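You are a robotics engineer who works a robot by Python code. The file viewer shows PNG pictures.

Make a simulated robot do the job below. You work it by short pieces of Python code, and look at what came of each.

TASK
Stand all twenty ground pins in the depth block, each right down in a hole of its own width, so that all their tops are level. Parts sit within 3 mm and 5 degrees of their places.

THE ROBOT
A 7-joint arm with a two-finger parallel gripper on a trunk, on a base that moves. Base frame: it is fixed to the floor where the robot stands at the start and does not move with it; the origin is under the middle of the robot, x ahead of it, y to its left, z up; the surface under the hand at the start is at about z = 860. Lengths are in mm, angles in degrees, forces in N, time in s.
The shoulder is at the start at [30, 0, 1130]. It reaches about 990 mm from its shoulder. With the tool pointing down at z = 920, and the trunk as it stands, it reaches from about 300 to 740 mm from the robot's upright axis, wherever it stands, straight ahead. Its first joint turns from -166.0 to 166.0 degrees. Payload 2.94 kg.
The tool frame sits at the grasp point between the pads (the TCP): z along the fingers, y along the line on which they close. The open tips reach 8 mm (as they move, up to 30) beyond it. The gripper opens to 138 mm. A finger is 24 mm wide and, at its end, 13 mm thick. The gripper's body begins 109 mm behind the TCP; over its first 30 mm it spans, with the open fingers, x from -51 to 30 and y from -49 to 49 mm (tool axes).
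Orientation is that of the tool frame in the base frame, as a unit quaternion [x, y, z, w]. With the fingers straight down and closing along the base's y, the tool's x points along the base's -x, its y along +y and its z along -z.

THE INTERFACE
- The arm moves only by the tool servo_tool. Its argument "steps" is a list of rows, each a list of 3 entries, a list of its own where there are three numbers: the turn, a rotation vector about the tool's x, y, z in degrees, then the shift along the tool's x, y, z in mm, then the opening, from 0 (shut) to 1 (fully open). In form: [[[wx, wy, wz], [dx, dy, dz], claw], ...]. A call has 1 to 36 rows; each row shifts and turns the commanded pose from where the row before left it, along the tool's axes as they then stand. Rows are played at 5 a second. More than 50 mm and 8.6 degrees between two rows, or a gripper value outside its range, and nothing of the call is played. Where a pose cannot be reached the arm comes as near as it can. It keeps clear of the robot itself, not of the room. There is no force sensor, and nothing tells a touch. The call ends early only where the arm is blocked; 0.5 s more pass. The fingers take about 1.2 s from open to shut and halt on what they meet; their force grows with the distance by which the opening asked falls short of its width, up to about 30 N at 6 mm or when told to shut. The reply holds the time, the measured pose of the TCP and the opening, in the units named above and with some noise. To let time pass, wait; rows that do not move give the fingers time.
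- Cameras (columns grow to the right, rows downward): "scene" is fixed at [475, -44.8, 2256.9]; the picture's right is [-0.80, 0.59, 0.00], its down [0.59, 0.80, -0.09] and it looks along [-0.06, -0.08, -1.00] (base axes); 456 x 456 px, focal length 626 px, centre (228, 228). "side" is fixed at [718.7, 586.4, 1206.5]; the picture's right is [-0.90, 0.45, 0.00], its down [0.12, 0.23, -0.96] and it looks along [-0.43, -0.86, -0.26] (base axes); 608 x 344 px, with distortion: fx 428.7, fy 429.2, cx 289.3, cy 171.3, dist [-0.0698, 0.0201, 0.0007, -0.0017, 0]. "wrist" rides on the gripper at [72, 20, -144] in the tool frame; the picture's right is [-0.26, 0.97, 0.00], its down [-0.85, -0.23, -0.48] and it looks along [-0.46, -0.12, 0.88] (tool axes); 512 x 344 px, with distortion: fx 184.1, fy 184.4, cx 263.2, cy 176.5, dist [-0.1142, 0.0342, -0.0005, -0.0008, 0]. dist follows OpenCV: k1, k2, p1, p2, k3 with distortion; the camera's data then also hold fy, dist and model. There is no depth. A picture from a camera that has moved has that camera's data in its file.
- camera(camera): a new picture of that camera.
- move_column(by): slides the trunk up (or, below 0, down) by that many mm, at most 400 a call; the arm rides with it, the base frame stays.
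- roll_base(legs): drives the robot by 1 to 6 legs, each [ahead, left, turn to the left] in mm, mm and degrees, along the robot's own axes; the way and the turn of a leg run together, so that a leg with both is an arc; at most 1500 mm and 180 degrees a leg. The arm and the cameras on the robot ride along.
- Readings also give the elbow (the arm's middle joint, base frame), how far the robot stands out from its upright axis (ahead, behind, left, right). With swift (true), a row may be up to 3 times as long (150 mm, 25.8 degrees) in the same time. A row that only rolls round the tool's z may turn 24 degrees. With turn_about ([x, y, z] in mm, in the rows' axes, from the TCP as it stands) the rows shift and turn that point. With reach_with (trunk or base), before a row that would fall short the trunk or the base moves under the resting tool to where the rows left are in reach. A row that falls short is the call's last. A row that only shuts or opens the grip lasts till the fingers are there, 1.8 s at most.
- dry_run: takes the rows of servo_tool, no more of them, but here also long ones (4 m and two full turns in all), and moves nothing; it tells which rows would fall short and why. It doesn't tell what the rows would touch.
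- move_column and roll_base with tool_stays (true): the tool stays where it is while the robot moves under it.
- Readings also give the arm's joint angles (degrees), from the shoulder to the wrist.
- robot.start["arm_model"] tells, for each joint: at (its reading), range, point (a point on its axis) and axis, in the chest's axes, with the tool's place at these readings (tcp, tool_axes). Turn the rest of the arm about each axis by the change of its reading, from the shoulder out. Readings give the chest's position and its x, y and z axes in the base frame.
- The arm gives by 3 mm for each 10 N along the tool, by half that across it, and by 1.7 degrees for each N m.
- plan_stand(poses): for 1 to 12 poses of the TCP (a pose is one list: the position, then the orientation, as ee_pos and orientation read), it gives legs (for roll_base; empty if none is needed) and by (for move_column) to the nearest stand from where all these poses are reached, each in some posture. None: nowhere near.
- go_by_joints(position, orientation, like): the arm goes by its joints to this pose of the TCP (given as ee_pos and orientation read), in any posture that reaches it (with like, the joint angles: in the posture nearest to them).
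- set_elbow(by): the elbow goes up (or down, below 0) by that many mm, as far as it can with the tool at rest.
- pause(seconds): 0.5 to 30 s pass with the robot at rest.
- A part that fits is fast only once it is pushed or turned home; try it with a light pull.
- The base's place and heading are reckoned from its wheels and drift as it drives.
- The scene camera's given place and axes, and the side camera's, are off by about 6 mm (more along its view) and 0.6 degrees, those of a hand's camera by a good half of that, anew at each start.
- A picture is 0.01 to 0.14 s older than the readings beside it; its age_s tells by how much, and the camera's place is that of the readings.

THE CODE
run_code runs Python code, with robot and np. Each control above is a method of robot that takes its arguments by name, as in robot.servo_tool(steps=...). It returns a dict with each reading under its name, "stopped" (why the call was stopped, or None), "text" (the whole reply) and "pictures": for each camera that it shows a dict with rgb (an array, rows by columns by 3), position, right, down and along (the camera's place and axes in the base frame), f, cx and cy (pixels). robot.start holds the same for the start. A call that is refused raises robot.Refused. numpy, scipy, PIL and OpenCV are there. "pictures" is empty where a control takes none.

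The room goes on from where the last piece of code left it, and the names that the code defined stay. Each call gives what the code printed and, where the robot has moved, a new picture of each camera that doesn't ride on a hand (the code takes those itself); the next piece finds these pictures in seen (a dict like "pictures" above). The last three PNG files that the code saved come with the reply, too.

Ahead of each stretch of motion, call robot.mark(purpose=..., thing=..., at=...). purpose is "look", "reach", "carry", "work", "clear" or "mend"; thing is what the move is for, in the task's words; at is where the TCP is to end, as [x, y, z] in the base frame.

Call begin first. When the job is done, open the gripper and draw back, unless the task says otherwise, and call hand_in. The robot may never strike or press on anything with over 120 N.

Request:
begin()

```text
The code runs in /workdir/runs/start0.
time: 0.0
ee_pos: [408.8, -142.3, 1192.6]
orientation: [0.0, 1.0, 0.0, 0.002]
opening: 138.1
joint angles: [-30.2, 4.9, -54.2, 96.3, 4.0, 80.8, -24.5]
elbow: [90.4, 3.6, 1484.7]
trunk travel left (down, up): [-350.0, 104.0]
robot x, y, heading: [-1.5, -0.1, -0.3]
stands out: [459.0, 283.0, 283.0, 283.0]
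chest position: [-0.2, 0.4, 1130.8]
chest axes: [[1.0, 0.0, 0.0], [0.0, 1.0, 0.0], [0.0, 0.0, 1.0]]
at 0 s; pictures: scene, side
```

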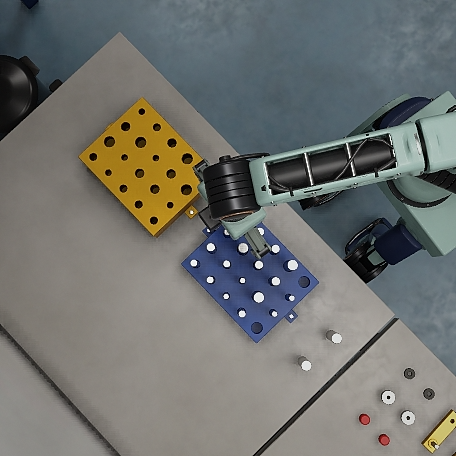

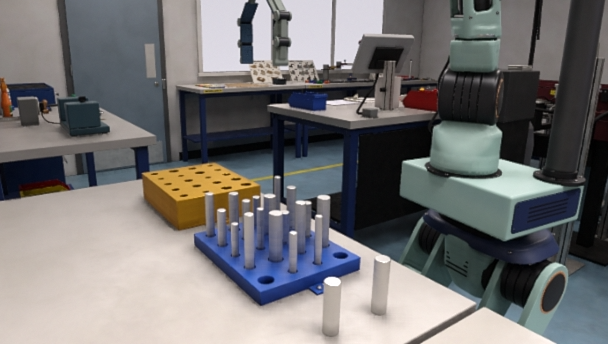

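```python
import cv2, numpy as np
from PIL import Image
print(robot.start.keys())
print({k:v for k,v in robot.start.items() if k not in('pictures',)})
for k,p in robot.start['pictures'].items():
    print(k,{a:b for a,b in p.items() if a!='rgb'})
w=robot.camera(camera='wrist')
print(w.keys()); print(w['text'])
pw=w['pictures']['wrist']
print({a:b for a,b in pw.items() if a!='rgb'})
def save(img,name,s=1,crop=None):
    im=img
    if crop: im=im[crop[1]:crop[3],crop[0]:crop[2]]
    im=cv2.resize(im,None,fx=s,fy=s,interpolation=cv2.INTER_CUBIC)
    Image.fromarray(im).save(name)
save(pw['rgb'],'w.png',2.5)
save(robot.start['pictures']['scene']['rgb'],'sc.png',4,(60,80,380,400))
save(robot.start['pictures']['side']['rgb'],'si.png',5,(130,140,410,344))
```

```text
dict_keys(['stopped', 'text', 'time', 'ee_pos', 'orientation', 'opening', 'joint angles', 'elbow', 'trunk travel left (down, up)', 'robot x, y, heading', 'stands out', 'chest position', 'chest axes', 'pictures', 'arm_model'])
{'stopped': None, 'text': 'time: 0.0\nee_pos: [408.8, -142.3, 1192.6]\norientation: [0.0, 1.0, 0.0, 0.002]\nopening: 138.1\njoint angles: [-30.2, 4.9, -54.2, 96.3, 4.0, 80.8, -24.5]\nelbow: [90.4, 3.6, 1484.7]\ntrunk travel left (down, up): [-350.0, 104.0]\nrobot x, y, heading: [-1.5, -0.1, -0.3]\nstands out: [459.0, 283.0, 283.0, 283.0]\nchest position: [-0.2, 0.4, 1130.8]\nchest axes: [[1.0, 0.0, 0.0], [0.0, 1.0, 0.0], [0.0, 0.0, 1.0]]', 'time': 0.0, 'ee_pos': [408.8, -142.3, 1192.6], 'orientation': [0.0, 1.0, 0.0, 0.002], 'opening': 138.1, 'joint angles': [-30.2, 4.9, -54.2, 96.3, 4.0, 80.8, -24.5], 'elbow': [90.4, 3.6, 1484.7], 'trunk travel left (down, up)': [-350.0, 104.0], 'robot x, y, heading': [-1.5, -0.1, -0.3], 'stands out': [459.0, 283.0, 283.0, 283.0], 'chest position': [-0.2, 0.4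, 1130.8], 'chest axes': [[1.0, 0.0, 0.0], [0.0, 1.0, 0.0], [0.0, 0.0, 1.0]], 'arm_model': {'at': [-30.21, 4.92, -54.16, 96.25, 4.04, 80.83, -24.5], 'range': [[-164.0, 164.0], [-84.0, 118.0], [-147.0, 147.0], [2.0, 147.0], [-164.0, 164.0], [-115.0, 115.0], [-172.0, 172.0]], 'point': [[30.0, 0.0, -140.0], [30.0, 0.0, 0.0], [38.0, 4.7, 107.6], [87.9, 1.6, 357.0], [194.5, -44.3, 372.9], [408.3, -141.7, 335.2], [408.4, -141.7, 265.2]], 'axis': [[0.0, 0.0, -1.0], [-0.5032, 0.8642, 0.0], [0.0742, 0.0432, 0.9963], [0.4033, 0.9124, -0.0696], [0.8986, -0.4093, -0.1585], [0.4145, 0.91, 0.0], [0.0009, -0.0004, -1.0]], 'slides': [False, False, False, False, False, False, False], 'tcp': [408.6, -141.8, 63.2], 'tool_axes': [[-1.0, -0.0002, -0.0009], [-0.0002, 1.0, -0.0004], [0.0009, -0.0004, -1.0]]}}
scene {'position': array([ 475. ,  -44.8, 2256.9]), 'right': array([-0.8039,  0.5948,  0.    ]), 'down': array([ 0.5922,  0.8003, -0.0938]), 'along': array([-0.0558, -0.0754, -0.9956]), 'f': 626.4, 'cx': 228.0, 'cy': 228.0, 'age_s': 0.08}
wrist {'position': array([ 336.4, -122.1, 1336.5]), 'right': array([2.613e-01, 9.652e-01, 7.000e-04]), 'down': array([ 0.8484, -0.23  ,  0.4768]), 'along': array([ 0.4604, -0.124 , -0.879 ]), 'f': 184.1, 'cx': 263.2, 'cy': 176.5, 'fy': 184.4, 'dist': array([-0.1142,  0.0342, -0.0005, -0.0008,  0.    ]), 'model': 'radial', 'age_s': 0.029}
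side {'position': array([ 718.7,  586.4, 1206.5]), 'right': array([-0.895 ,  0.4461,  0.    ]), 'down': array([ 0.117 ,  0.2347, -0.965 ]), 'along': array([-0.4305, -0.8637, -0.2622]), 'f': 428.7, 'cx': 289.3, 'cy': 171.3, 'fy': 429.2, 'dist': array([-0.0698,  0.0201,  0.0007, -0.0017,  0.    ]), 'model': 'radial', 'age_s': 0.085}
dict_keys(['stopped', 'text', 'taken', 'pictures'])
taken
{'position': array([ 336.4, -122.1, 1336.5]), 'right': array([2.613e-01, 9.652e-01, 7.000e-04]), 'down': array([ 0.8484, -0.23  ,  0.4768]), 'along': array([ 0.4604, -0.124 , -0.879 ]), 'f': 184.1, 'cx': 263.2, 'cy': 176.5, 'fy': 184.4, 'dist': array([-0.1142,  0.0342, -0.0005, -0.0008,  0.    ]), 'model': 'radial', 'age_s': 0.029}
at 0 s; pictures: w.png, sc.png, si.png
```

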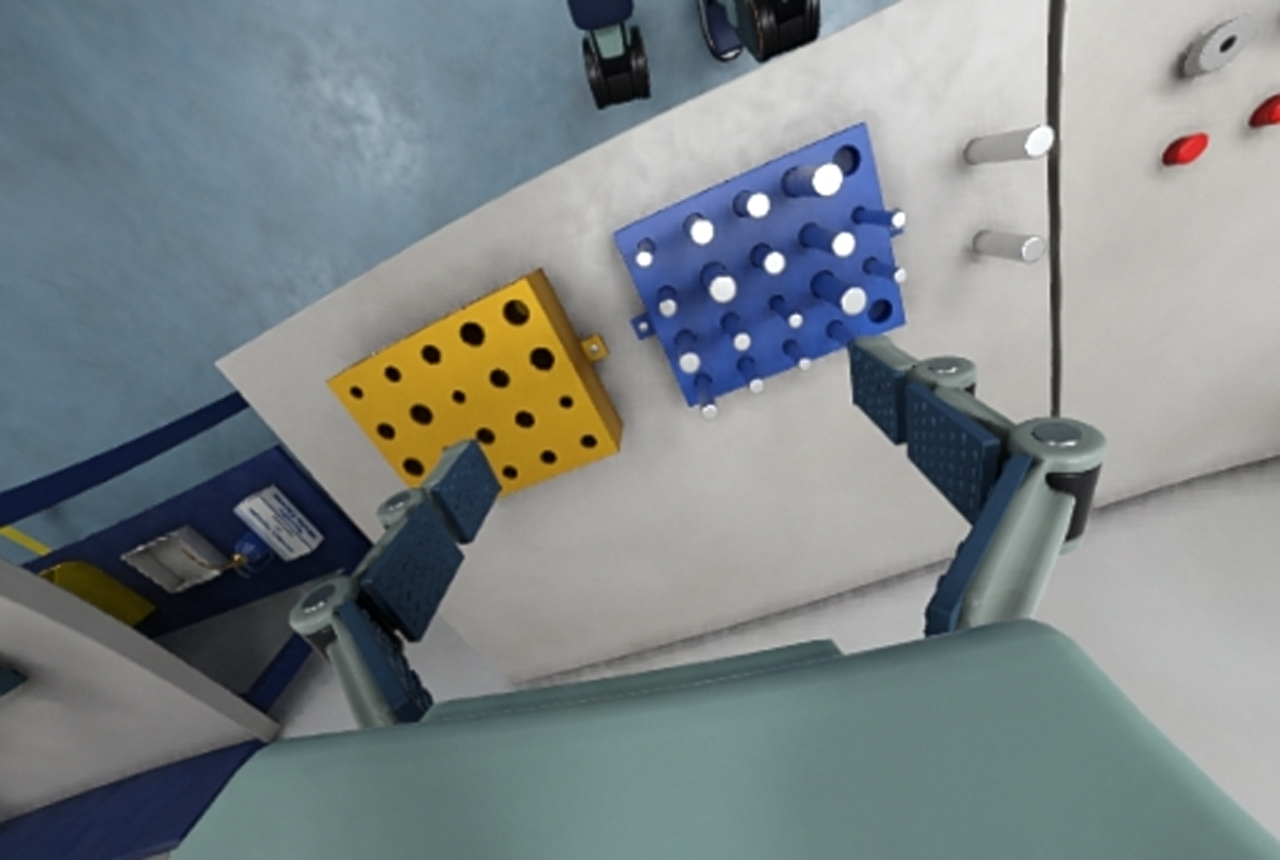

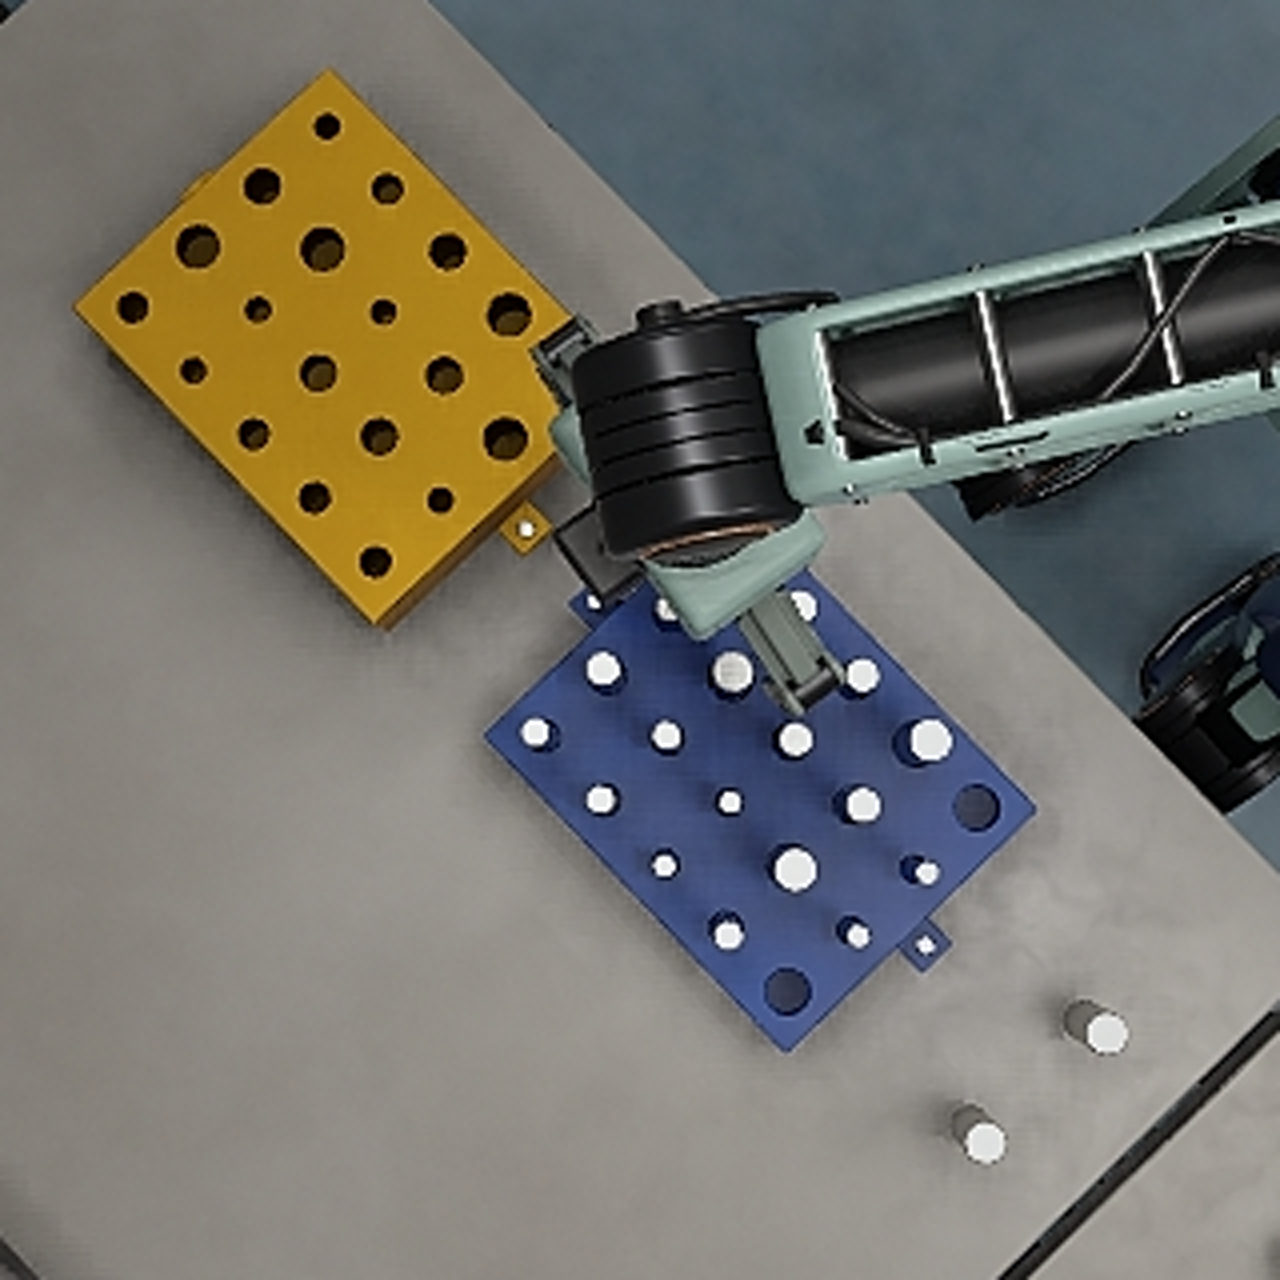

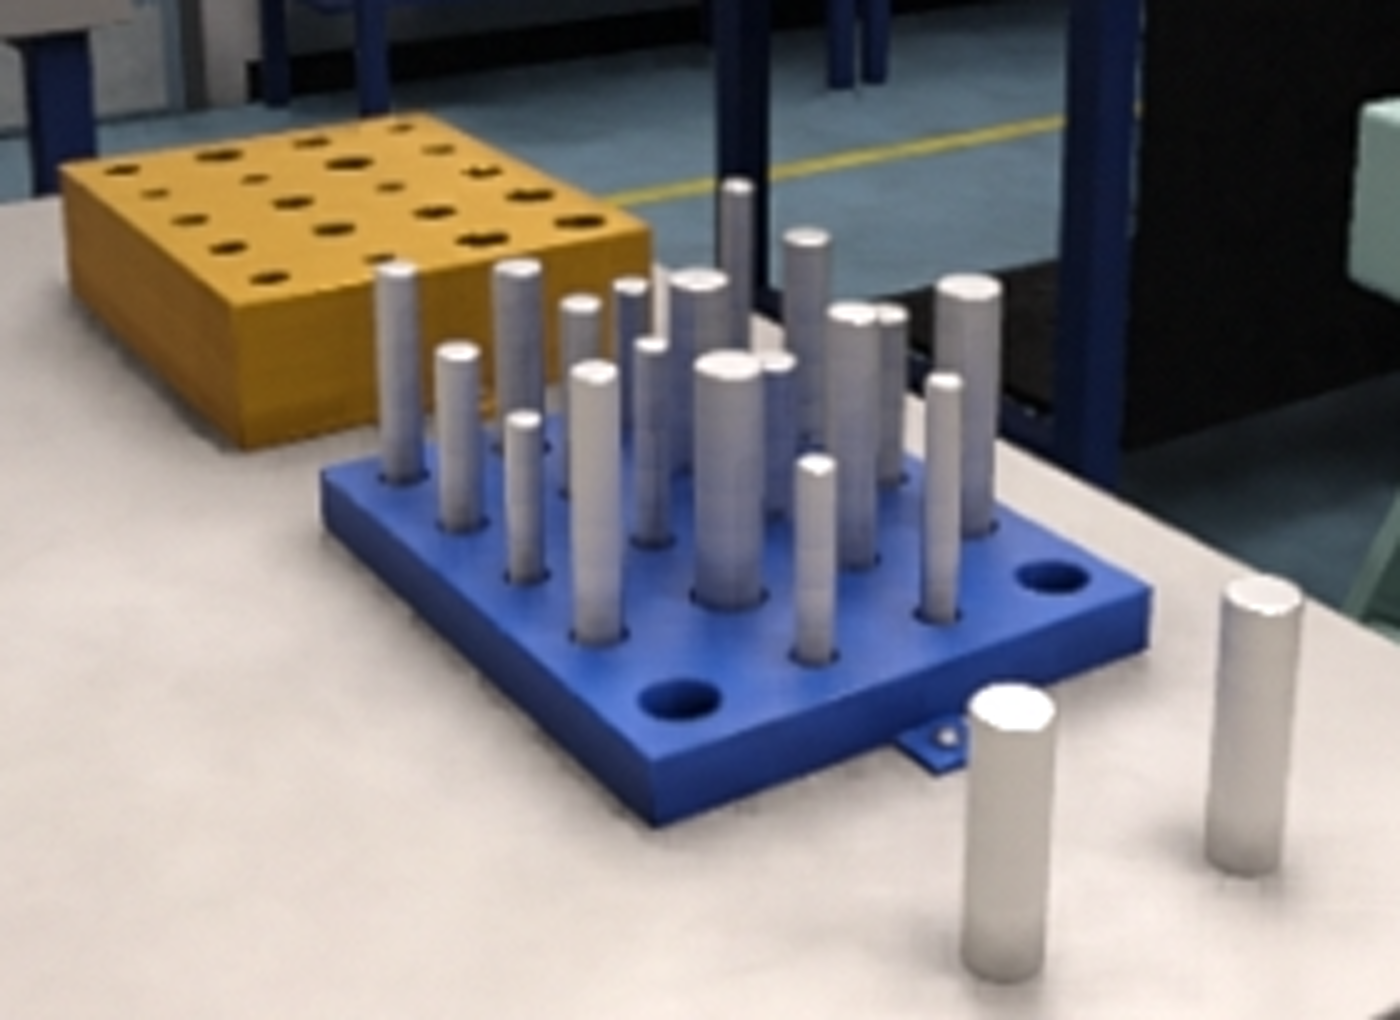

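```python
import time
def grab(cam,n=8):
    ims=[];ps=[]
    for i in range(n):
        p=robot.camera(camera=cam)['pictures'][cam]
        ims.append(p['rgb'].astype(np.float32)); ps.append(p)
    q=dict(ps[-1]); q['img']=np.mean(ims,0); q['sd']=np.std(ims,0).mean()
    for k in('position','right','down','along'):
        q[k]=np.mean([p[k] for p in ps],0)
    q['psd']=np.std([p['position'] for p in ps],0)
    return q
t=time.time()
V0={c:grab(c,12) for c in('scene','side','wrist')}
print(time.time()-t,[(c,v['sd'],v['psd']) for c,v in V0.items()])
def u8(x,g=1.0,gain=1.0): return (np.clip(gain*(np.clip(x,0,255)/255.)**g,0,1)*255).astype(np.uint8)
save(u8(V0['scene']['img'],0.6),'sc.png',9,(72,90,212,244))
save(u8(V0['wrist']['img'],0.7),'w.png',9,(125,100,255,205))
save(u8(V0['wrist']['img'],1),'w2.png',7,(238,40,430,175))
```

```text
23.955031156539917 [('scene', np.float32(0.7130935), array([0.00000000e+00, 7.10542736e-15, 4.54747351e-13])), ('side', np.float32(0.74253434), array([1.13686838e-13, 1.13686838e-13, 0.00000000e+00])), ('wrist', np.float32(6.739526), array([5.68434189e-14, 1.42108547e-14, 0.00000000e+00]))]
at 0 s; pictures: sc.png, w.png, w2.png
```

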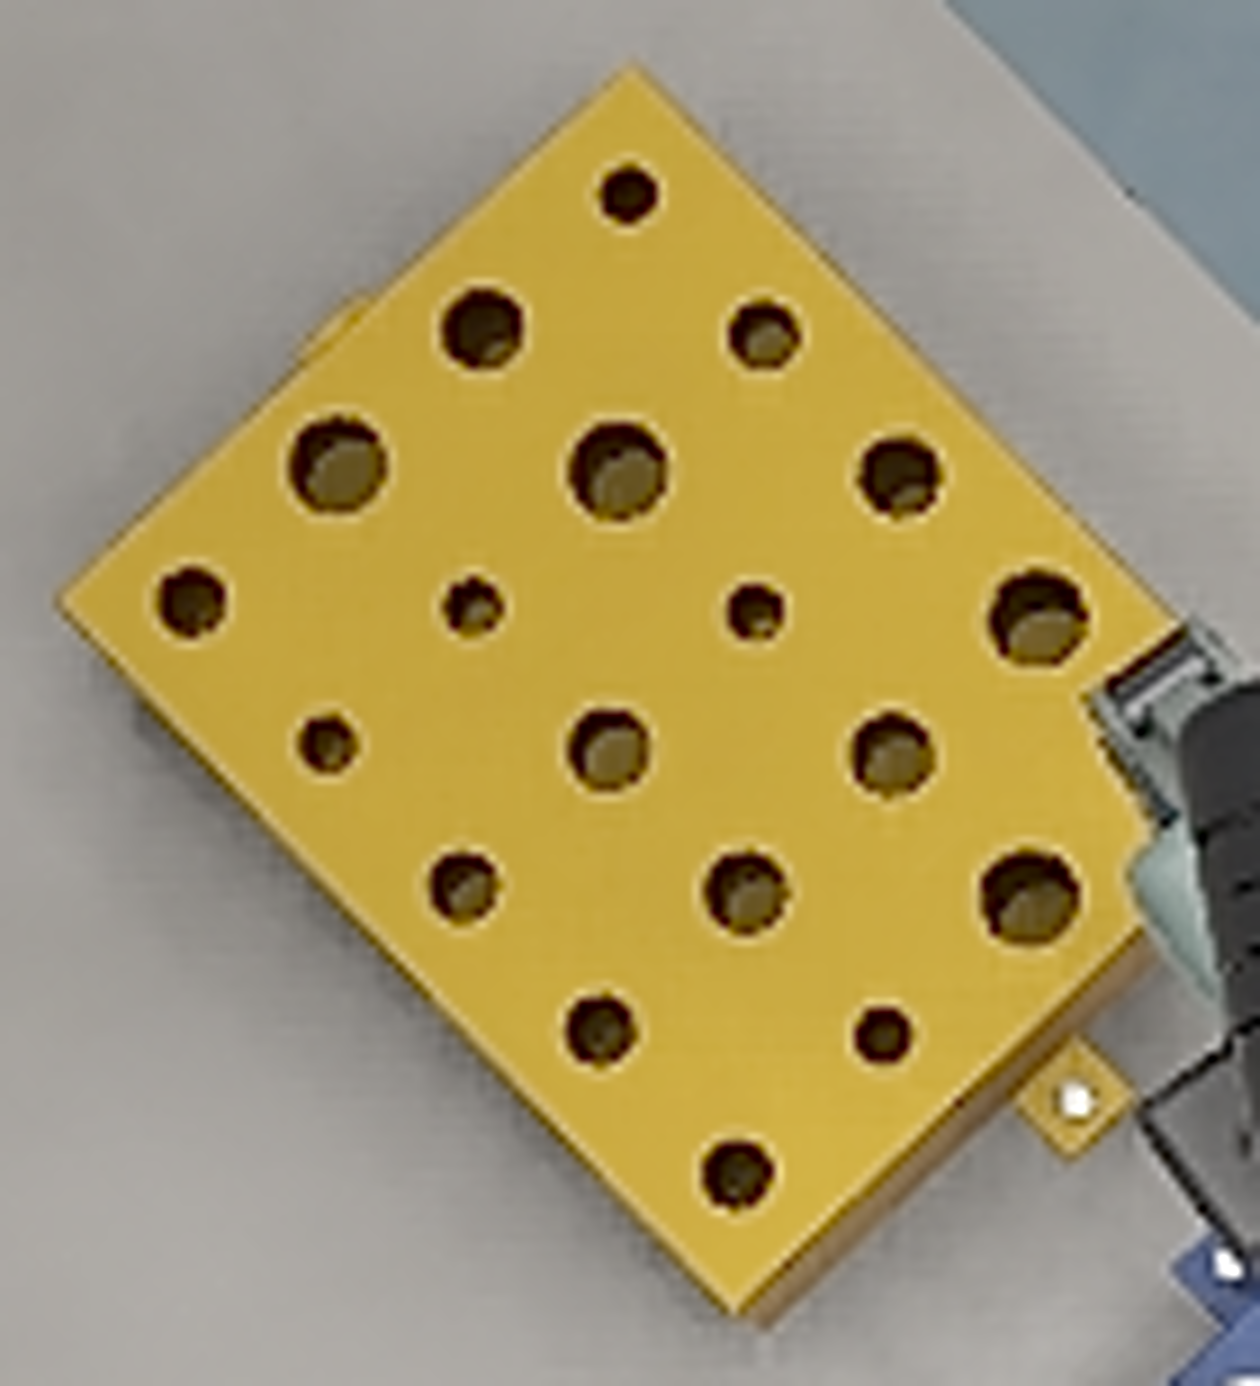

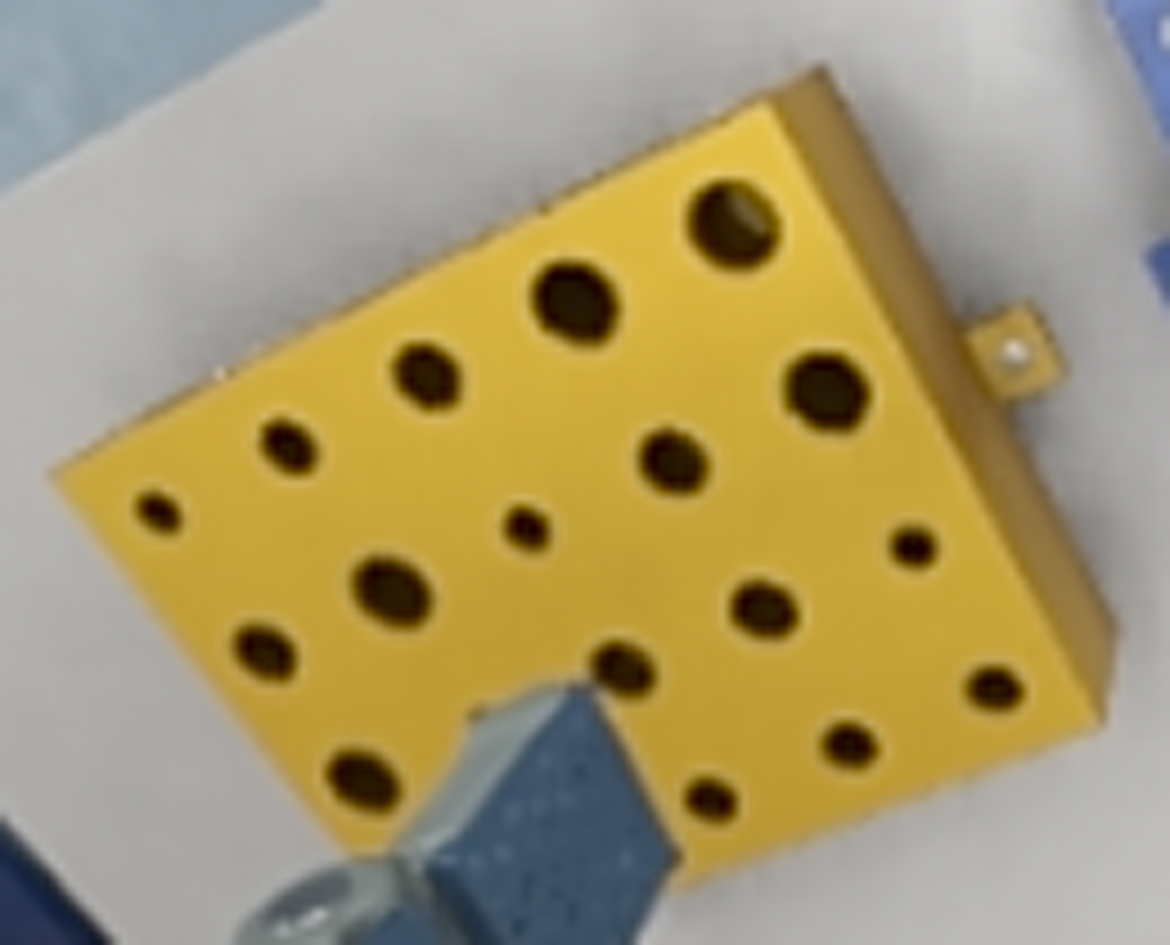

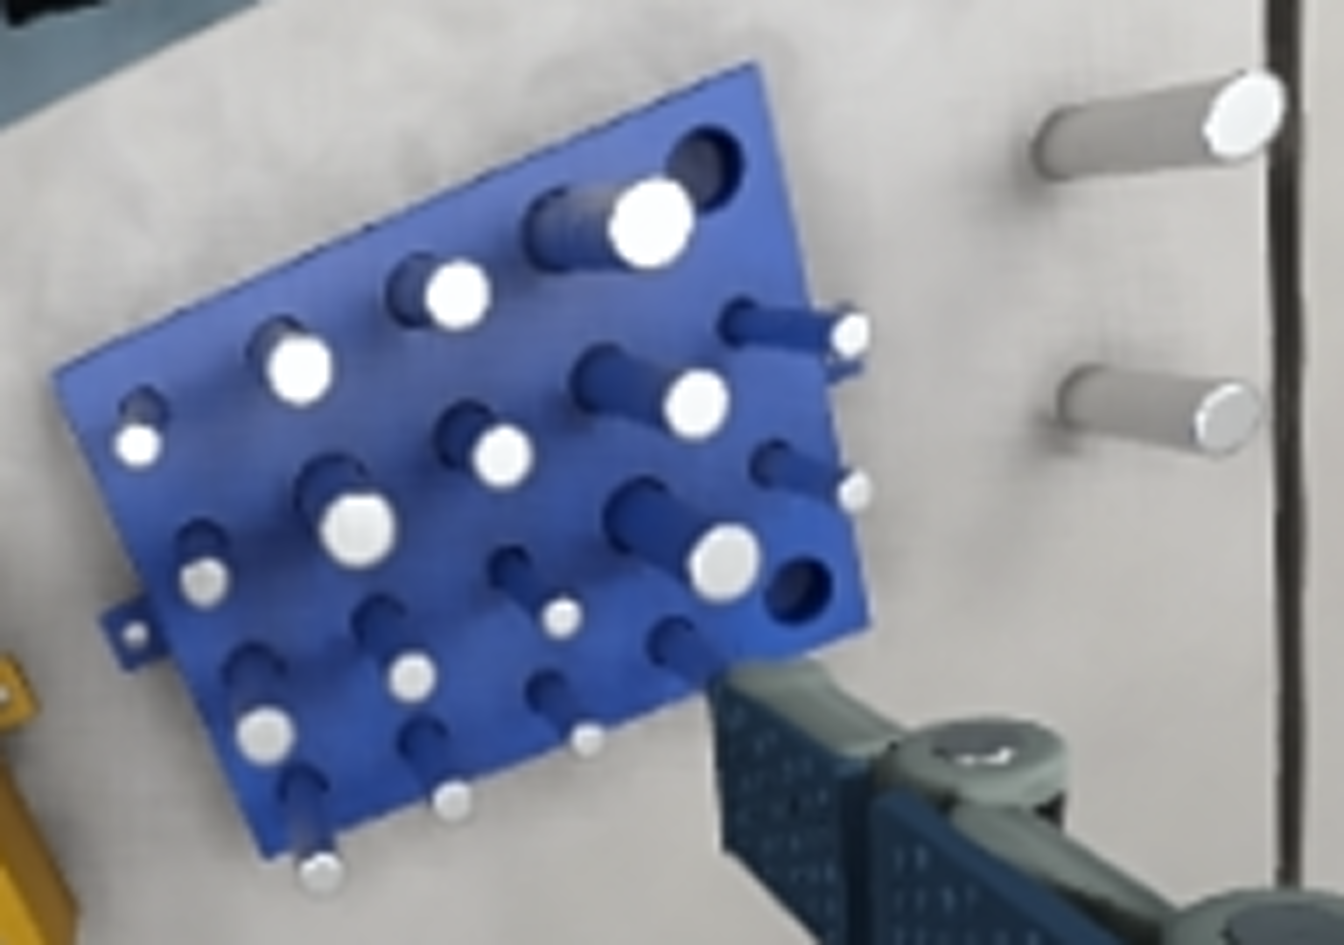

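```python
from scipy.optimize import least_squares
from scipy.spatial.transform import Rotation as Rot
from scipy.ndimage import map_coordinates
def camR(c):
    R=np.array([c['right'],c['down'],c['along']],float).T
    U,_,Vt=np.linalg.svd(R); return U@Vt
def proj(c,P,R=None,pos=None):
    # continuous pixel coords (pixel centre = index+0.5)
    if R is None: R=c['R'] if 'R' in c else camR(c)
    if pos is None: pos=c['pos'] if 'pos' in c else c['position']
    X=(np.asarray(P,float)-pos)@R
    x=X[...,0]/X[...,2]; y=X[...,1]/X[...,2]
    if 'dist' in c:
        k1,k2,p1,p2,k3=c['dist']; r2=x*x+y*y
        s=1+k1*r2+k2*r2**2+k3*r2**3
        x,y=x*s+2*p1*x*y+p2*(r2+2*x*x), y*s+p1*(r2+2*y*y)+2*p2*x*y
    return np.stack([c['f']*x+c['cx'],c.get('fy',c['f'])*y+c['cy']],-1)
def ray(c,uv):
    uv=np.asarray(uv,float)
    xd=(uv[...,0]-c['cx'])/c['f']; yd=(uv[...,1]-c['cy'])/c.get('fy',c['f'])
    x,y=xd.copy(),yd.copy()
    if 'dist' in c:
        k1,k2,p1,p2,k3=c['dist']
        for i in range(40):
            r2=x*x+y*y; s=1+k1*r2+k2*r2**2+k3*r2**3
            x,y=(xd-2*p1*x*y-p2*(r2+2*x*x))/s,(yd-p1*(r2+2*y*y)-2*p2*x*y)/s
    R=c['R'] if 'R' in c else camR(c)
    d=np.stack([x,y,np.ones_like(x)],-1)@R.T
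    return d/np.linalg.norm(d,axis=-1,keepdims=True)
def cpos(c): return c['pos'] if 'pos' in c else c['position']
def onz(c,uv,z):
    d=ray(c,uv); p=cpos(c); return p+d*((z-p[2])/d[...,2])[...,None]
def tri(obs):
    A=np.zeros((3,3));b=np.zeros(3)
    for c,uv in obs:
        d=ray(c,uv); M=np.eye(3)-np.outer(d,d); A+=M;b+=M@cpos(c)
    P=np.linalg.solve(A,b); return P,[np.round(proj(c,P)-uv,1) for c,uv in obs]
np.set_printoptions(precision=2,suppress=True,linewidth=160)
S,D,W=V0['scene'],V0['side'],V0['wrist']
s9=lambda x,y:np.array([72+x/9,90+y/9]); s4=lambda x,y:np.array([60+x/4,80+y/4])
w9=lambda x,y:np.array([125+x/9,100+y/9]); w7=lambda x,y:np.array([238+x/7,40+y/7]); d5=lambda x,y:np.array([130+x/5,140+y/5])
print('Y corners')
print(tri([(S,s9(632,60)),(W,w9(48,472)),(D,d5(428,112))]))
print(tri([(S,s9(735,1318)),(W,w9(1103,724)),(D,d5(236,305))]))
print(tri([(S,s9(56,600)),(D,d5(60,165))]))
print(tri([(W,w9(768,100)),(D,d5(653,229))]))
print('Ybottom',tri([(S,s9(765,1330)),(W,w9(1120,632)),(D,d5(245,450))]))
print('B corners')
print(tri([(S,s4(484,736)),(W,w7(264,860)),(D,d5(321,470))]))
print(tri([(S,s4(786,1052)),(W,w7(872,626)),(D,d5(655,760))]))
print(tri([(S,s4(1037,809)),(W,w7(757,60)),(D,d5(1153,588))]))
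print('loose')
print(tri([(S,s4(1106,1033)),(W,w7(1245,114)),(D,d5(1263,594))]))
print(tri([(S,s4(985,1142)),(W,w7(1227,417)),(D,d5(1012,707))]))
ims=[robot.camera(camera='wrist')['pictures']['wrist']['rgb'].astype(float) for i in range(4)]
print([im.mean((0,1)) for im in ims],[np.std(ims[0]-im) for im in ims])
save(ims[0].astype(np.uint8),'w.png',7,(238,40,430,175))
```

```text
Y corners
(array([ 393.6 , -484.63,  930.15]), [array([-4.7,  4.2]), array([-3. , -1.1]), array([3.4, 0.4])])
(array([ 550.01, -224.33,  928.27]), [array([-4.2,  3.5]), array([-1.2,  0. ]), array([ 5.7, -0.1])])
(array([ 581.04, -463.2 ,  929.96]), [array([-5.6,  2.7]), array([5.7, 0.2])])
(array([ 368.99, -249.83,  926.98]), [array([-0.2,  1.6]), array([1.5, 0.3])])
Ybottom (array([ 550.26, -224.79,  867.07]), [array([-4.3,  4.1]), array([-1.5, -0.3]), array([ 5.7, -0.4])])
B corners
(array([ 539.15, -145.43,  887.3 ]), [array([-4. ,  3.4]), array([-1.2, -0.2]), array([ 5.8, -0.5])])
(array([506.3 ,  89.48, 885.12]), [array([-3.2,  2.8]), array([-1.5, -0.3]), array([ 6. , -1.6])])
(array([317.63,  64.01, 884.32]), [array([-3.6,  1.9]), array([-1.3, -0.9]), array([ 4.5, -1. ])])
loose
(array([363.97, 173.16, 942.14]), [array([-2.9,  1.7]), array([-1.7, -0.5]), array([ 4.5, -1.6])])
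(array([448.27, 181.87, 934.13]), [array([-3. ,  1.9]), array([-1.6, -0.2]), array([ 5.7, -1.8])])
[array([136.2 , 144.96, 146.96]), array([120.16, 127.99, 129.8 ]), array([116.87, 124.52, 126.27]), array([124.54, 132.63, 134.49])] [np.float64(0.0), np.float64(5.897527648680621), np.float64(7.048011360316443), np.float64(4.369075311478975)]
at 0 s; pictures: w.png
```

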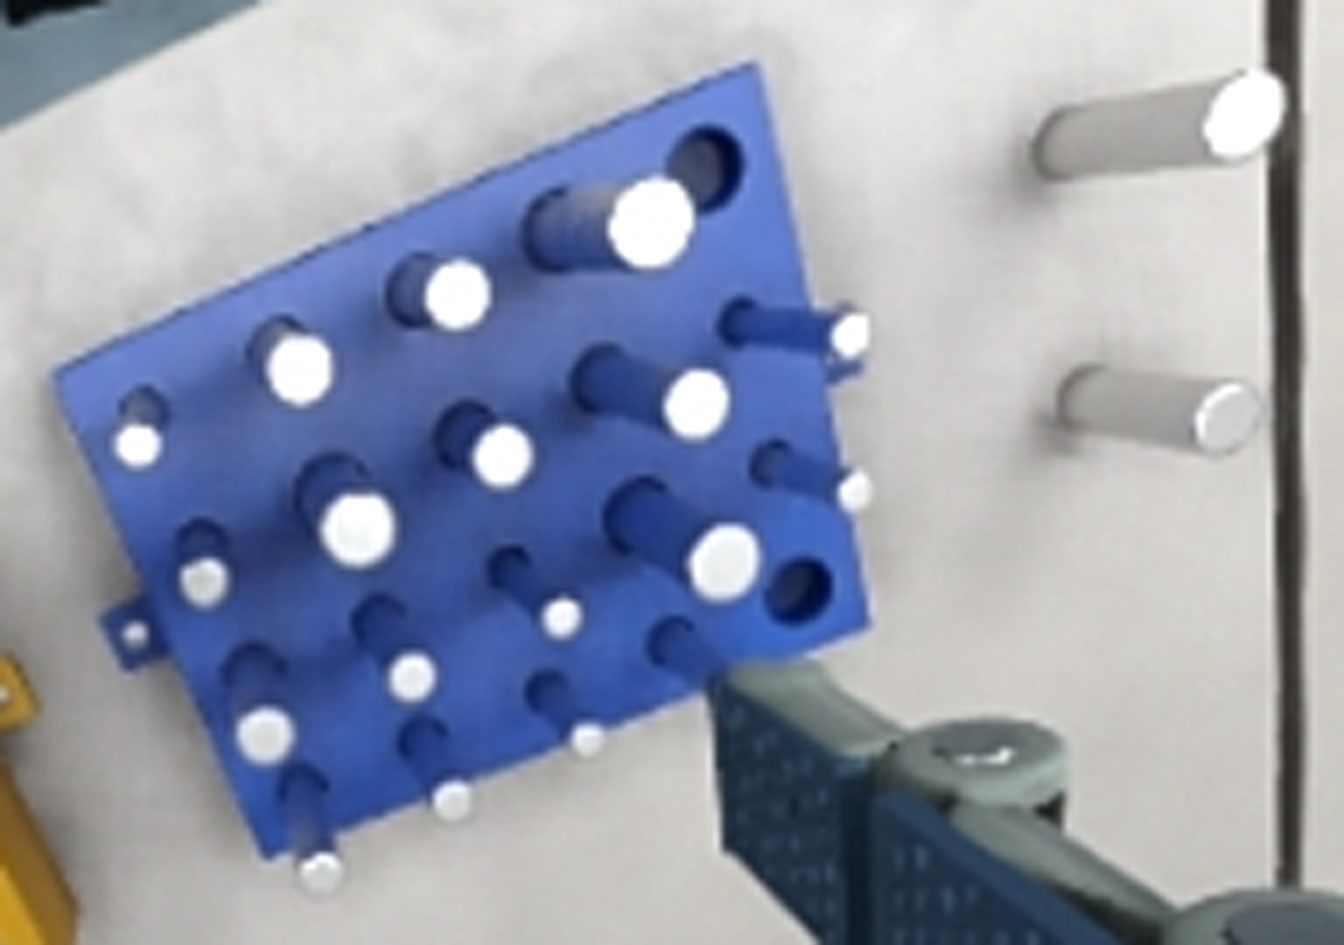

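```python
N=None
Ys=[[(628,194),(764,335),(900,476),(1038,618),N],[(483,328),(618,470),(755,611),(892,755),(1030,897)],[(338,465),(473,606),(610,750),(746,892),(883,1036)],[(191,602),(328,744),(463,887),(600,1030),(737,1175)]]
Yw=[[(158,511),(289,447),(426,375),(575,302),(733,224)],[(265,653),(392,592),(526,528),(673,461),(826,392)],[(363,780),N,(623,668),(764,608),(913,547)],[N,N,(711,799),(850,745),(994,688)]]
Yd=[[(401,128),(439,150),(483,173),(531,195),(580,221)],[(311,143),(349,163),(390,187),(435,212),(483,240)],[(219,155),(255,179),(292,203),(334,229),N],[(123,170),(154,193),(189,220),(228,247),(270,277)]]
Pw=[[(138,444),(299,369),(457,294),(651,222),N],[(204,581),(358,529),(502,455),(696,403),(850,333)],[(265,734),(411,676),(561,617),(724,562),(855,490)],[(320,871),(451,801),(587,739),N,N]]
Ps=[[N,N,(862,676),(931,740),N],[N,(733,672),(796,739),(863,804),(927,872)],[(603,668),(667,736),(730,801),(795,869),(857,935)],[(535,732),(601,799),(665,865),(729,934),N]]
Pd=[[(738,186),(807,236),(888,313),(969,287),N],[(631,286),(699,279),(775,360),(854,313),(944,380)],[(518,267),(581,302),(652,345),(728,365),(816,463)],[(397,269),(457,351),(524,419),(594,371),N]]
obs=[] # (cam, key, uv, sigma)
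for i in range(4):
  for j in range(5):
    for cn,T,f in(('scene',Ys,s9),('wrist',Yw,w9),('side',Yd,d5)):
        if T[i][j]: obs.append((cn,('Y',i,j),f(*T[i][j]),.2))
    for cn,T,f in(('scene',Ps,s4),('wrist',Pw,w7),('side',Pd,d5)):
        if T[i][j]: obs.append((cn,('P',i,j),f(*T[i][j]),.25))
obs+=[('scene',('P',4,0),s4(1106,1033),.25),('wrist',('P',4,0),w7(1245,114),.25),('side',('P',4,0),d5(1263,594),.25),
      ('scene',('P',4,1),s4(985,1142),.25),('wrist',('P',4,1),w7(1227,417),.25),('side',('P',4,1),d5(1012,707),.25),
      ('scene',('B',0,4),s4(977,808),.25),('wrist',('B',0,4),w7(706,166),.4),('side',('B',0,4),d5(1052,577),.25),
      ('scene',('B',3,4),s4(788,991),.25),('wrist',('B',3,4),w7(799,590),.3),('side',('B',3,4),d5(680,699),.25)]
obs+=[('scene',('YC',-1,-1),s9(632,60),.5),('wrist',('YC',-1,-1),w9(48,472),.5),('side',('YC',-1,-1),d5(428,112),.7),
('scene',('YC',1,1),s9(735,1318),.5),('wrist',('YC',1,1),w9(1103,724),.5),('side',('YC',1,1),d5(236,305),.5),
('scene',('YC',1,-1),s9(56,600),.5),('side',('YC',1,-1),d5(60,165),.5),('wrist',('YC',-1,1),w9(768,100),.5),('side',('YC',-1,1),d5(653,229),.5),
('scene',('YB',1,1),s9(765,1330),.7),('wrist',('YB',1,1),w9(1120,632),.7),('side',('YB',1,1),d5(245,450),.5),('wrist',('YB',-1,1),w9(824,62),.5),
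('scene',('BC',1,-1),s4(484,736),.5),('wrist',('BC',1,-1),w7(264,860),.5),('side',('BC',1,-1),d5(321,470),.5),
('scene',('BC',1,1),s4(786,1052),.5),('wrist',('BC',1,1),w7(872,626),.5),('side',('BC',1,1),d5(655,760),.5),
('scene',('BC',-1,1),s4(1037,809),.5),('wrist',('BC',-1,1),w7(757,60),.5),('side',('BC',-1,1),d5(1153,588),.5),('wrist',('BC',-1,-1),w7(53,378),.5),
('side',('BB',1,1),d5(656,828),.5),('side',('BB',-1,1),d5(1150,648),.5),('side',('BB',1,-1),d5(322,528),.7)]
pins=sorted({k for _,k,_,_ in obs if k[0]=='P'})
def R2(a): a=np.radians(a); return np.array([[np.cos(a),-np.sin(a)],[np.sin(a),np.cos(a)]])
def geom(g,k):
    yx,yy,ya,yz,yp,yhx,yhy,bx,by,ba,bz,bp,bhx,bhy,tz=g[:15]
    t=k[0]
    if t=='Y': return np.r_[np.array([yx,yy])+R2(ya)@[(k[1]-1.5)*yp,(k[2]-2)*yp],yz]
    if t in('YC','YB'): return np.r_[np.array([yx,yy])+R2(ya)@[k[1]*yhx,k[2]*yhy],yz if t=='YC' else tz]
    if t=='B': return np.r_[np.array([bx,by])+R2(ba)@[(k[1]-1.5)*bp,(k[2]-2)*bp],bz]
    if t in('BC','BB'): return np.r_[np.array([bx,by])+R2(ba)@[k[1]*bhx,k[2]*bhy],bz if t=='BC' else tz]
    n=pins.index(k); return g[15+3*n:18+3*n]
g0=[472,-355,7,928,46,95,120,428,-40,8,885,48,95,120,862]
for k in pins: g0+=list(tri([(V0[c],uv) for c,kk,uv,_ in obs if kk==k])[0])
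cn=['scene','side','wrist']
def res(x):
    r=[];cams={}
    for n,c in enumerate(cn):
        d=x[6*n:6*n+6]; cams[c]=(Rot.from_rotvec(np.radians(d[3:])).as_matrix()@camR(V0[c]),V0[c]['position']+d[:3])
        s=0.55 if c=='wrist' else 1
        r+=list(d[:3]/(4*s))+list(d[3:]/(.4*s))
    g=x[18:]
    for c,k,uv,s in obs: r+=list((proj(V0[c],geom(g,k),*cams[c])-uv)/s)
    r.append((g[14]-860)/3)
    return np.array(r)
sol=least_squares(res,np.r_[np.zeros(18),g0],loss='soft_l1')
x=sol.x;print(x[:18].reshape(3,6)); g=x[18:];print(g[:15]); print(np.sqrt(np.mean(sol.fun**2)))
for k in pins:
    p=geom(g,k); print(k,p,round(p[2]-g[14],1),(p-geom(g,('B',)+k[1:]))[:2])
for n,c in enumerate(cn):
    d=x[6*n:6*n+6]; V0[c]['R']=Rot.from_rotvec(np.radians(d[3:])).as_matrix()@camR(V0[c]); V0[c]['pos']=V0[c]['position']+d[:3]
G0=g.copy()
```

```text
[[ 0.37  0.19  3.87  0.1  -0.66  0.65]
 [-3.91 -2.6  -3.57  0.39  0.42  0.04]
 [ 0.78  0.63 -0.29 -0.16 -0.21 -0.29]]
[ 478.28 -355.95    7.94  922.59   48.11   95.38  119.74  434.18  -38.38    8.04  882.91   47.96   95.02  119.48  860.48]
0.5432646754166525
('P', 0, 0) [ 376.06 -143.26  970.52] 110.0 [-0.3   0.15]
('P', 0, 1) [369.51 -96.38 962.69] 102.2 [-0.15 -0.46]
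('P', 0, 2) [362.74 -48.19 946.77] 86.3 [-0.21  0.25]
('P', 0, 3) [356.31  -0.86 970.37] 109.9 [0.06 0.09]
('P', 1, 0) [ 423.72 -136.99  938.23] 77.7 [-0.13 -0.28]
('P', 1, 1) [416.97 -89.27 954.72] 94.2 [-0.17 -0.05]
('P', 1, 2) [409.94 -41.8  938.74] 78.3 [-0.49 -0.06]
('P', 1, 3) [403.69   5.46 970.28] 109.8 [-0.05 -0.29]
('P', 1, 4) [397.08  52.7  962.59] 102.1 [ 0.05 -0.53]
('P', 2, 0) [ 470.87 -130.55  954.3 ] 93.8 [-0.46 -0.54]
('P', 2, 1) [464.45 -82.7  954.9 ] 94.4 [-0.18 -0.19]
('P', 2, 2) [457.76 -35.56 953.95] 93.5 [-0.17 -0.53]
('P', 2, 3) [451.4   11.94 962.25] 101.8 [ 0.18 -0.52]
('P', 2, 4) [444.53  59.18 946.39] 85.9 [ 0.01 -0.75]
('P', 3, 0) [ 518.29 -123.98  961.95] 101.5 [-0.53 -0.68]
('P', 3, 1) [511.76 -76.66 946.21] 85.7 [-0.36 -0.85]
('P', 3, 2) [505.05 -28.85 938.23] 77.8 [-0.36 -0.52]
('P', 3, 3) [498.54  18.32 970.13] 109.6 [-0.17 -0.84]
('P', 4, 0) [369.57 176.31 940.44] 80.0 [-196.74  292.9 ]
('P', 4, 1) [453.87 185.43 932.39] 71.9 [-105.73  254.54]
at 0 s; pictures: none, as the robot has not moved
```

```python
from scipy.ndimage import gaussian_filter
def hole_model(c,P,rad,dep,u0,v0,n,ss=6,psf=(0.5,0.5,1.0)):
    uu,vv=np.meshgrid(u0+(np.arange(n*ss)+.5)/ss,v0+(np.arange(n*ss)+.5)/ss)
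    return ray(c,np.stack([uu,vv],-1))
def masks(c,d,P,rad,dep,mmpp):
    p=cpos(c)
    a=p[:2]+d[...,:2]*((P[2]-p[2])/d[...,2])[...,None]
    b=p[:2]+d[...,:2]*((P[2]-dep-p[2])/d[...,2])[...,None]
    m1=np.clip((rad-np.linalg.norm(a-P[:2],axis=-1))/mmpp+.5,0,1)
    m2=np.clip((rad-np.linalg.norm(b-P[:2],axis=-1))/mmpp+.5,0,1)*m1
    return m1,m2
def down(m,ss,psf):
    s,amt,s2=psf
    m=gaussian_filter(m,s*ss,mode='nearest'); n=m.shape[0]//ss
    m=m.reshape(n,ss,m.shape[1]//ss,ss).mean((1,3))
    return m+amt*(m-gaussian_filter(m,s2,mode='nearest'))
img=S['img'][...,:2].mean(-1)
out={};tiles=[]
for i in range(4):
  row=[]
  for j in range(5):
    P=geom(G0,('Y',i,j)); uv=proj(S,P); n=18;ss=4; u0,v0=int(uv[0]-n/2+.5),int(uv[1]-n/2+.5)
    im=img[v0:v0+n,u0:u0+n]
    if (i,j)==(0,4): row.append(np.hstack([im,im*0]));continue
    d=hole_model(S,P,0,0,u0,v0,n,ss)
    uu,vv=np.meshgrid(np.arange(n)+u0+.5-uv[0],np.arange(n)+v0+.5-uv[1]); wgt=(np.hypot(uu,vv)<7.5)
    def f(q,ret=False):
        m1,m2=masks(S,d,P+[q[0],q[1],0],q[2],q[3],2.14/ss)
        mod=down(q[4]*(1-m1)+q[5]*(m1-m2)+q[6]*m2,ss,(0.3,0.6,1.0))
        mod=np.maximum(mod,0)
        if ret: return mod
        return np.r_[(mod-im)[wgt],(q[6]-55)*.3,(q[5]-18)*.5]
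    best=min((least_squares(f,[0,0,9,dd,145,18,55],diff_step=None,x_scale=[1,1,1,5,10,10,10]) for dd in(20,35,50)),key=lambda s:s.cost)
    out[i,j]=best.x; print(i,j,best.x,round(np.sqrt(2*best.cost/wgt.sum()),1))
    row.append(np.hstack([im,f(best.x,True)]))
  tiles.append(np.hstack(row))
T=np.vstack(tiles); Image.fromarray(cv2.resize(u8(T,.7,1.3),None,fx=8,fy=8,interpolation=cv2.INTER_NEAREST)).save('a.png')
```

```text
0 0 [  0.06   0.11   6.8   43.04 144.37 -31.72  57.34] 5.1
0 1 [  0.12   0.32   8.58  22.77 149.44  11.09  46.11] 8.8
0 2 [  0.17   0.13   9.97  54.1  152.6   12.66  39.02] 10.9
0 3 [  0.18   0.34  12.02  49.   155.85  13.21  55.59] 11.7
1 0 [  0.08   0.04  10.01  47.25 143.54  11.45  39.01] 7.6
1 1 [  0.18   0.22  12.09  32.08 147.98  11.25  47.81] 10.0
1 2 [  0.07   0.15   7.04  39.13 149.13  14.49  58.38] 7.4
1 3 [  0.13   0.13  10.14  32.13 154.    13.08  51.28] 10.5
1 4 [  0.12   0.12  11.9   57.46 154.78  10.66  45.44] 10.7
2 0 [  0.05   0.14  12.03  24.31 143.68  15.35  46.38] 8.7
2 1 [  0.06   0.21   7.04  22.94 144.64   5.75  47.63] 7.3
2 2 [  0.17   0.23  10.07  23.24 147.61   8.93  54.32] 9.1
2 3 [  0.17   0.07  10.06  40.76 150.91  17.17  47.91] 10.0
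2 4 [  0.08   0.06   6.94  27.78 156.59 -12.07  21.8 ] 6.1
3 0 [  0.11   0.22   8.48  39.93 142.47  16.46  34.02] 7.5
3 1 [ -0.08   0.27   7.08  29.34 144.52  20.05  39.49] 6.6
3 2 [  0.05   0.19   8.56  31.45 148.    13.24  46.23] 9.0
3 3 [ -0.04   0.11   8.55  45.2  153.5   15.49  30.26] 8.8
3 4 [  0.05  -0.04   8.49  56.03 160.41  16.24  24.81] 9.0
at 0 s; pictures: a.png
```

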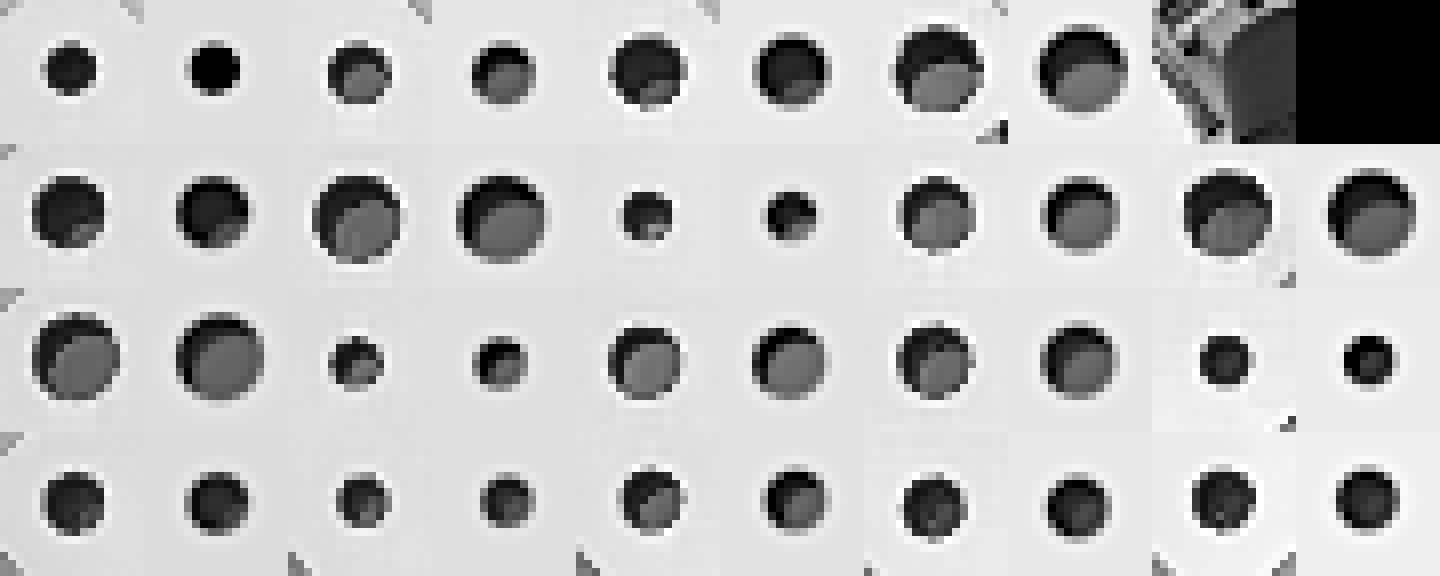

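```python
def samp(img,uv,order=1): return map_coordinates(img,[uv[...,1]-.5,uv[...,0]-.5],order=order,mode='nearest')
def lin(x): return (np.clip(x,0,255)/255.)**2.2
def radprof(c,img,P,rs,angs=np.arange(0,360,6)):
    a=np.radians(angs)
    Q=P+np.stack([np.outer(np.cos(a),rs),np.outer(np.sin(a),rs),np.zeros((len(a),len(rs)))],-1)
    return samp(img,proj(c,Q),3)
for k in [('P',0,0),('P',0,1),('P',0,2),('P',0,3),('P',1,0),('P',1,1),('P',1,2),('P',1,3),('P',2,0),('P',2,1),('P',2,2),('P',2,3),('P',3,1)]:
    o=[]
    for c in(W,S):
      for fn in(lambda x:x,lin):
        rs=np.arange(2,17,.05); pr=radprof(c,fn(c['img'][...,0]),geom(G0,k),rs).mean(0)
        gr=-np.gradient(pr); o.append(2*rs[np.argmax(gaussian_filter(gr,6))])
    print(k,np.array(o))
for k in [('Y',0,4),('Y',0,3),('Y',1,4),('Y',1,3),('Y',2,3),('Y',3,4),('Y',3,3),('Y',2,4),('Y',1,2),('B',3,4)]:
    o=[]
    for c in(W,S):
      for fn in(lambda x:x,lin):
        rs=np.arange(2,17,.05); pr=radprof(c,fn(c['img'][...,0 if k[0]=='Y' else 2]),geom(G0,k),rs).mean(0)
        gr=np.gradient(pr); o.append(2*rs[np.argmax(gaussian_filter(gr,6))])
    print(k,np.array(o))
# side widths
for k,z in[(('P',4,0),915),(('P',4,1),915),(('P',3,3),915),(('P',2,4),910),(('P',3,2),910),(('P',2,3),905),(('P',1,4),905),(('P',3,1),915),(('P',1,3),900)]:
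    P=geom(G0,k).copy();P[2]=z; v=P-cpos(D); e=np.array([-v[1],v[0],0]);e/=np.linalg.norm(e)
    ts=np.arange(-16,16,.05); pr=np.mean([samp(D['img'][...,0],proj(D,P+[0,0,dz]+ts[:,None]*e),3) for dz in np.arange(-6,6,1.)],0)
    gr=np.abs(np.gradient(gaussian_filter(pr,4))); a=ts[np.argmax(gr*(ts<-4))];b=ts[np.argmax(gr*(ts>4))]; print(k,a.round(2),b.round(2),(b-a).round(2))
save(u8(D['img']),'si.png',6,(215,0,315,80))
```

```text
('P', 0, 0) [10.4  9.8 19.9 13.1]
('P', 0, 1) [17.  16.3 16.9 16.7]
('P', 0, 2) [17.1 16.3 16.8 16.4]
('P', 0, 3) [21.1 20.5 20.9 20.8]
('P', 1, 0) [13.8 13.  12.9 12.3]
('P', 1, 1) [20.3 19.2 20.4 19.7]
('P', 1, 2) [16.5 15.6 17.  16.6]
('P', 1, 3) [16.9 16.2 16.9 16.6]
('P', 2, 0) [17.2 16.  16.9 16.6]
('P', 2, 1) [13.8 12.8 13.9 13.5]
('P', 2, 2) [10.4  9.4 10.7 10.7]
('P', 2, 3) [20.8 19.8 21.  20.7]
('P', 3, 1) [12.6 12.2 13.8 13.6]
('Y', 0, 4) [23.3 24.5 30.1 29.6]
('Y', 0, 3) [22.6 24.2 24.1 24.6]
('Y', 1, 4) [22.6 23.8 23.9 24.3]
('Y', 1, 3) [18.9 20.3 20.3 20.8]
('Y', 2, 3) [19.  20.4 20.1 20.6]
('Y', 3, 4) [15.3 17.  17.  17.6]
('Y', 3, 3) [15.9 17.7 17.  17.5]
('Y', 2, 4) [12.8 14.4 13.9 14.4]
('Y', 1, 2) [13.  14.4 14.  14.3]
('B', 3, 4) [24.4 25.4 26.1 26.2]
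('P', 4, 0) -10.7 10.85 21.55
('P', 4, 1) -11.3 10.9 22.2
('P', 3, 3) -7.4 8.15 15.55
('P', 2, 4) -6.35 5.7 12.05
('P', 3, 2) -14.35 6.85 21.2
('P', 2, 3) -11.3 10.6 21.9
('P', 1, 4) -6.5 4.0 10.5
('P', 3, 1) -15.1 12.1 27.2
('P', 1, 3) -8.55 5.0 13.55
at 0 s; pictures: si.png
```

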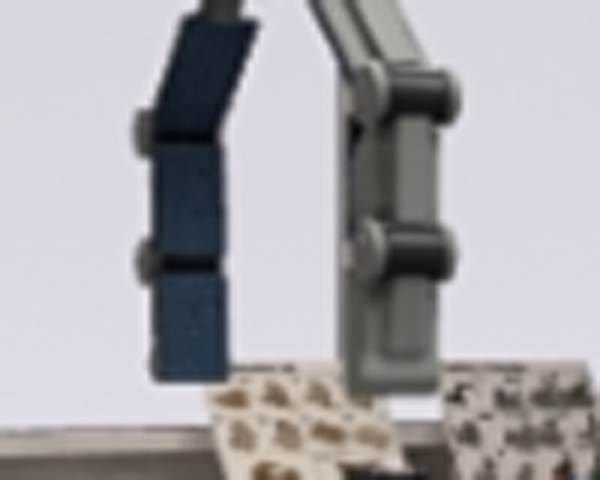

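```python
YAW=-37.0
def Rtool(yaw): return Rot.from_euler('z',yaw,degrees=True).as_matrix()@np.diag([-1.,1,-1])
Q=Rot.from_matrix(Rtool(YAW)).as_quat()
poses=[list(np.r_[geom(G0,k)[:2],z])+list(Q) for k,z in[(('Y',3,0),1095),(('Y',3,0),975),(('Y',0,0),1100),(('Y',0,4),975),(('P',4,1),945),(('P',4,1),1080),(('P',0,0),975),(('P',0,3),1100)]]
poses=[[float(v) for v in p] for p in poses]
print(robot.plan_stand(poses=poses)['text'])
p0=np.array(robot.start['ee_pos']);R0=Rot.from_quat(robot.start['orientation']).as_matrix()
def longrows(p,R,targets):
    rows=[]
    for t,Rt in targets:
        rows.append([list(np.degrees(Rot.from_matrix(R.T@Rt).as_rotvec())),list(R.T@(t-p)),0.3]); p,R=t,Rt
    return rows
print(robot.dry_run(steps=longrows(p0,R0,[(np.array(p[:3]),Rtool(YAW)) for p in poses[:1]]))['text'])
print('table edge',onz(S,np.array([[120,32.],[395,316],[200,113]]),860))
# open finger tips
d6=lambda x,y:np.array([215+x/6,y/6])
for a,b in[(d6(153,381),w9(578,684)),(d6(229,379),w9(680,860))]:
    pass
for a,b in[(d6(229,379),w9(578,684)),(d6(153,381),w9(680,860))]:
    P,e=tri([(D,a),(W,b)]); print(R0.T@(P-p0),e)
save(u8(V0['scene']['img']),'sc.png',3)
```

```text
legs: [[75.0, -150.0, 0.0]]
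by: 100.0
would fall short: row 1 (row 1: the arm is stretched; short by 24.0 mm and 2.0 degrees; the last pose is in reach with the trunk moved by 100.0 mm; with reach_with the robot looks for a place from which the rows are in reach)
table edge [[ 350.26 -663.55  860.  ]
 [ 229.29  226.12  860.  ]
 [ 311.8  -399.85  860.  ]]
[ 11.39 -68.83   7.34] [array([-0.1, -0.1]), array([ 0. , -0.3])]
[-13.74 -69.02   8.54] [array([0.3, 0.2]), array([-0.1,  0.7])]
at 0 s; pictures: scene, side, sc.png
```

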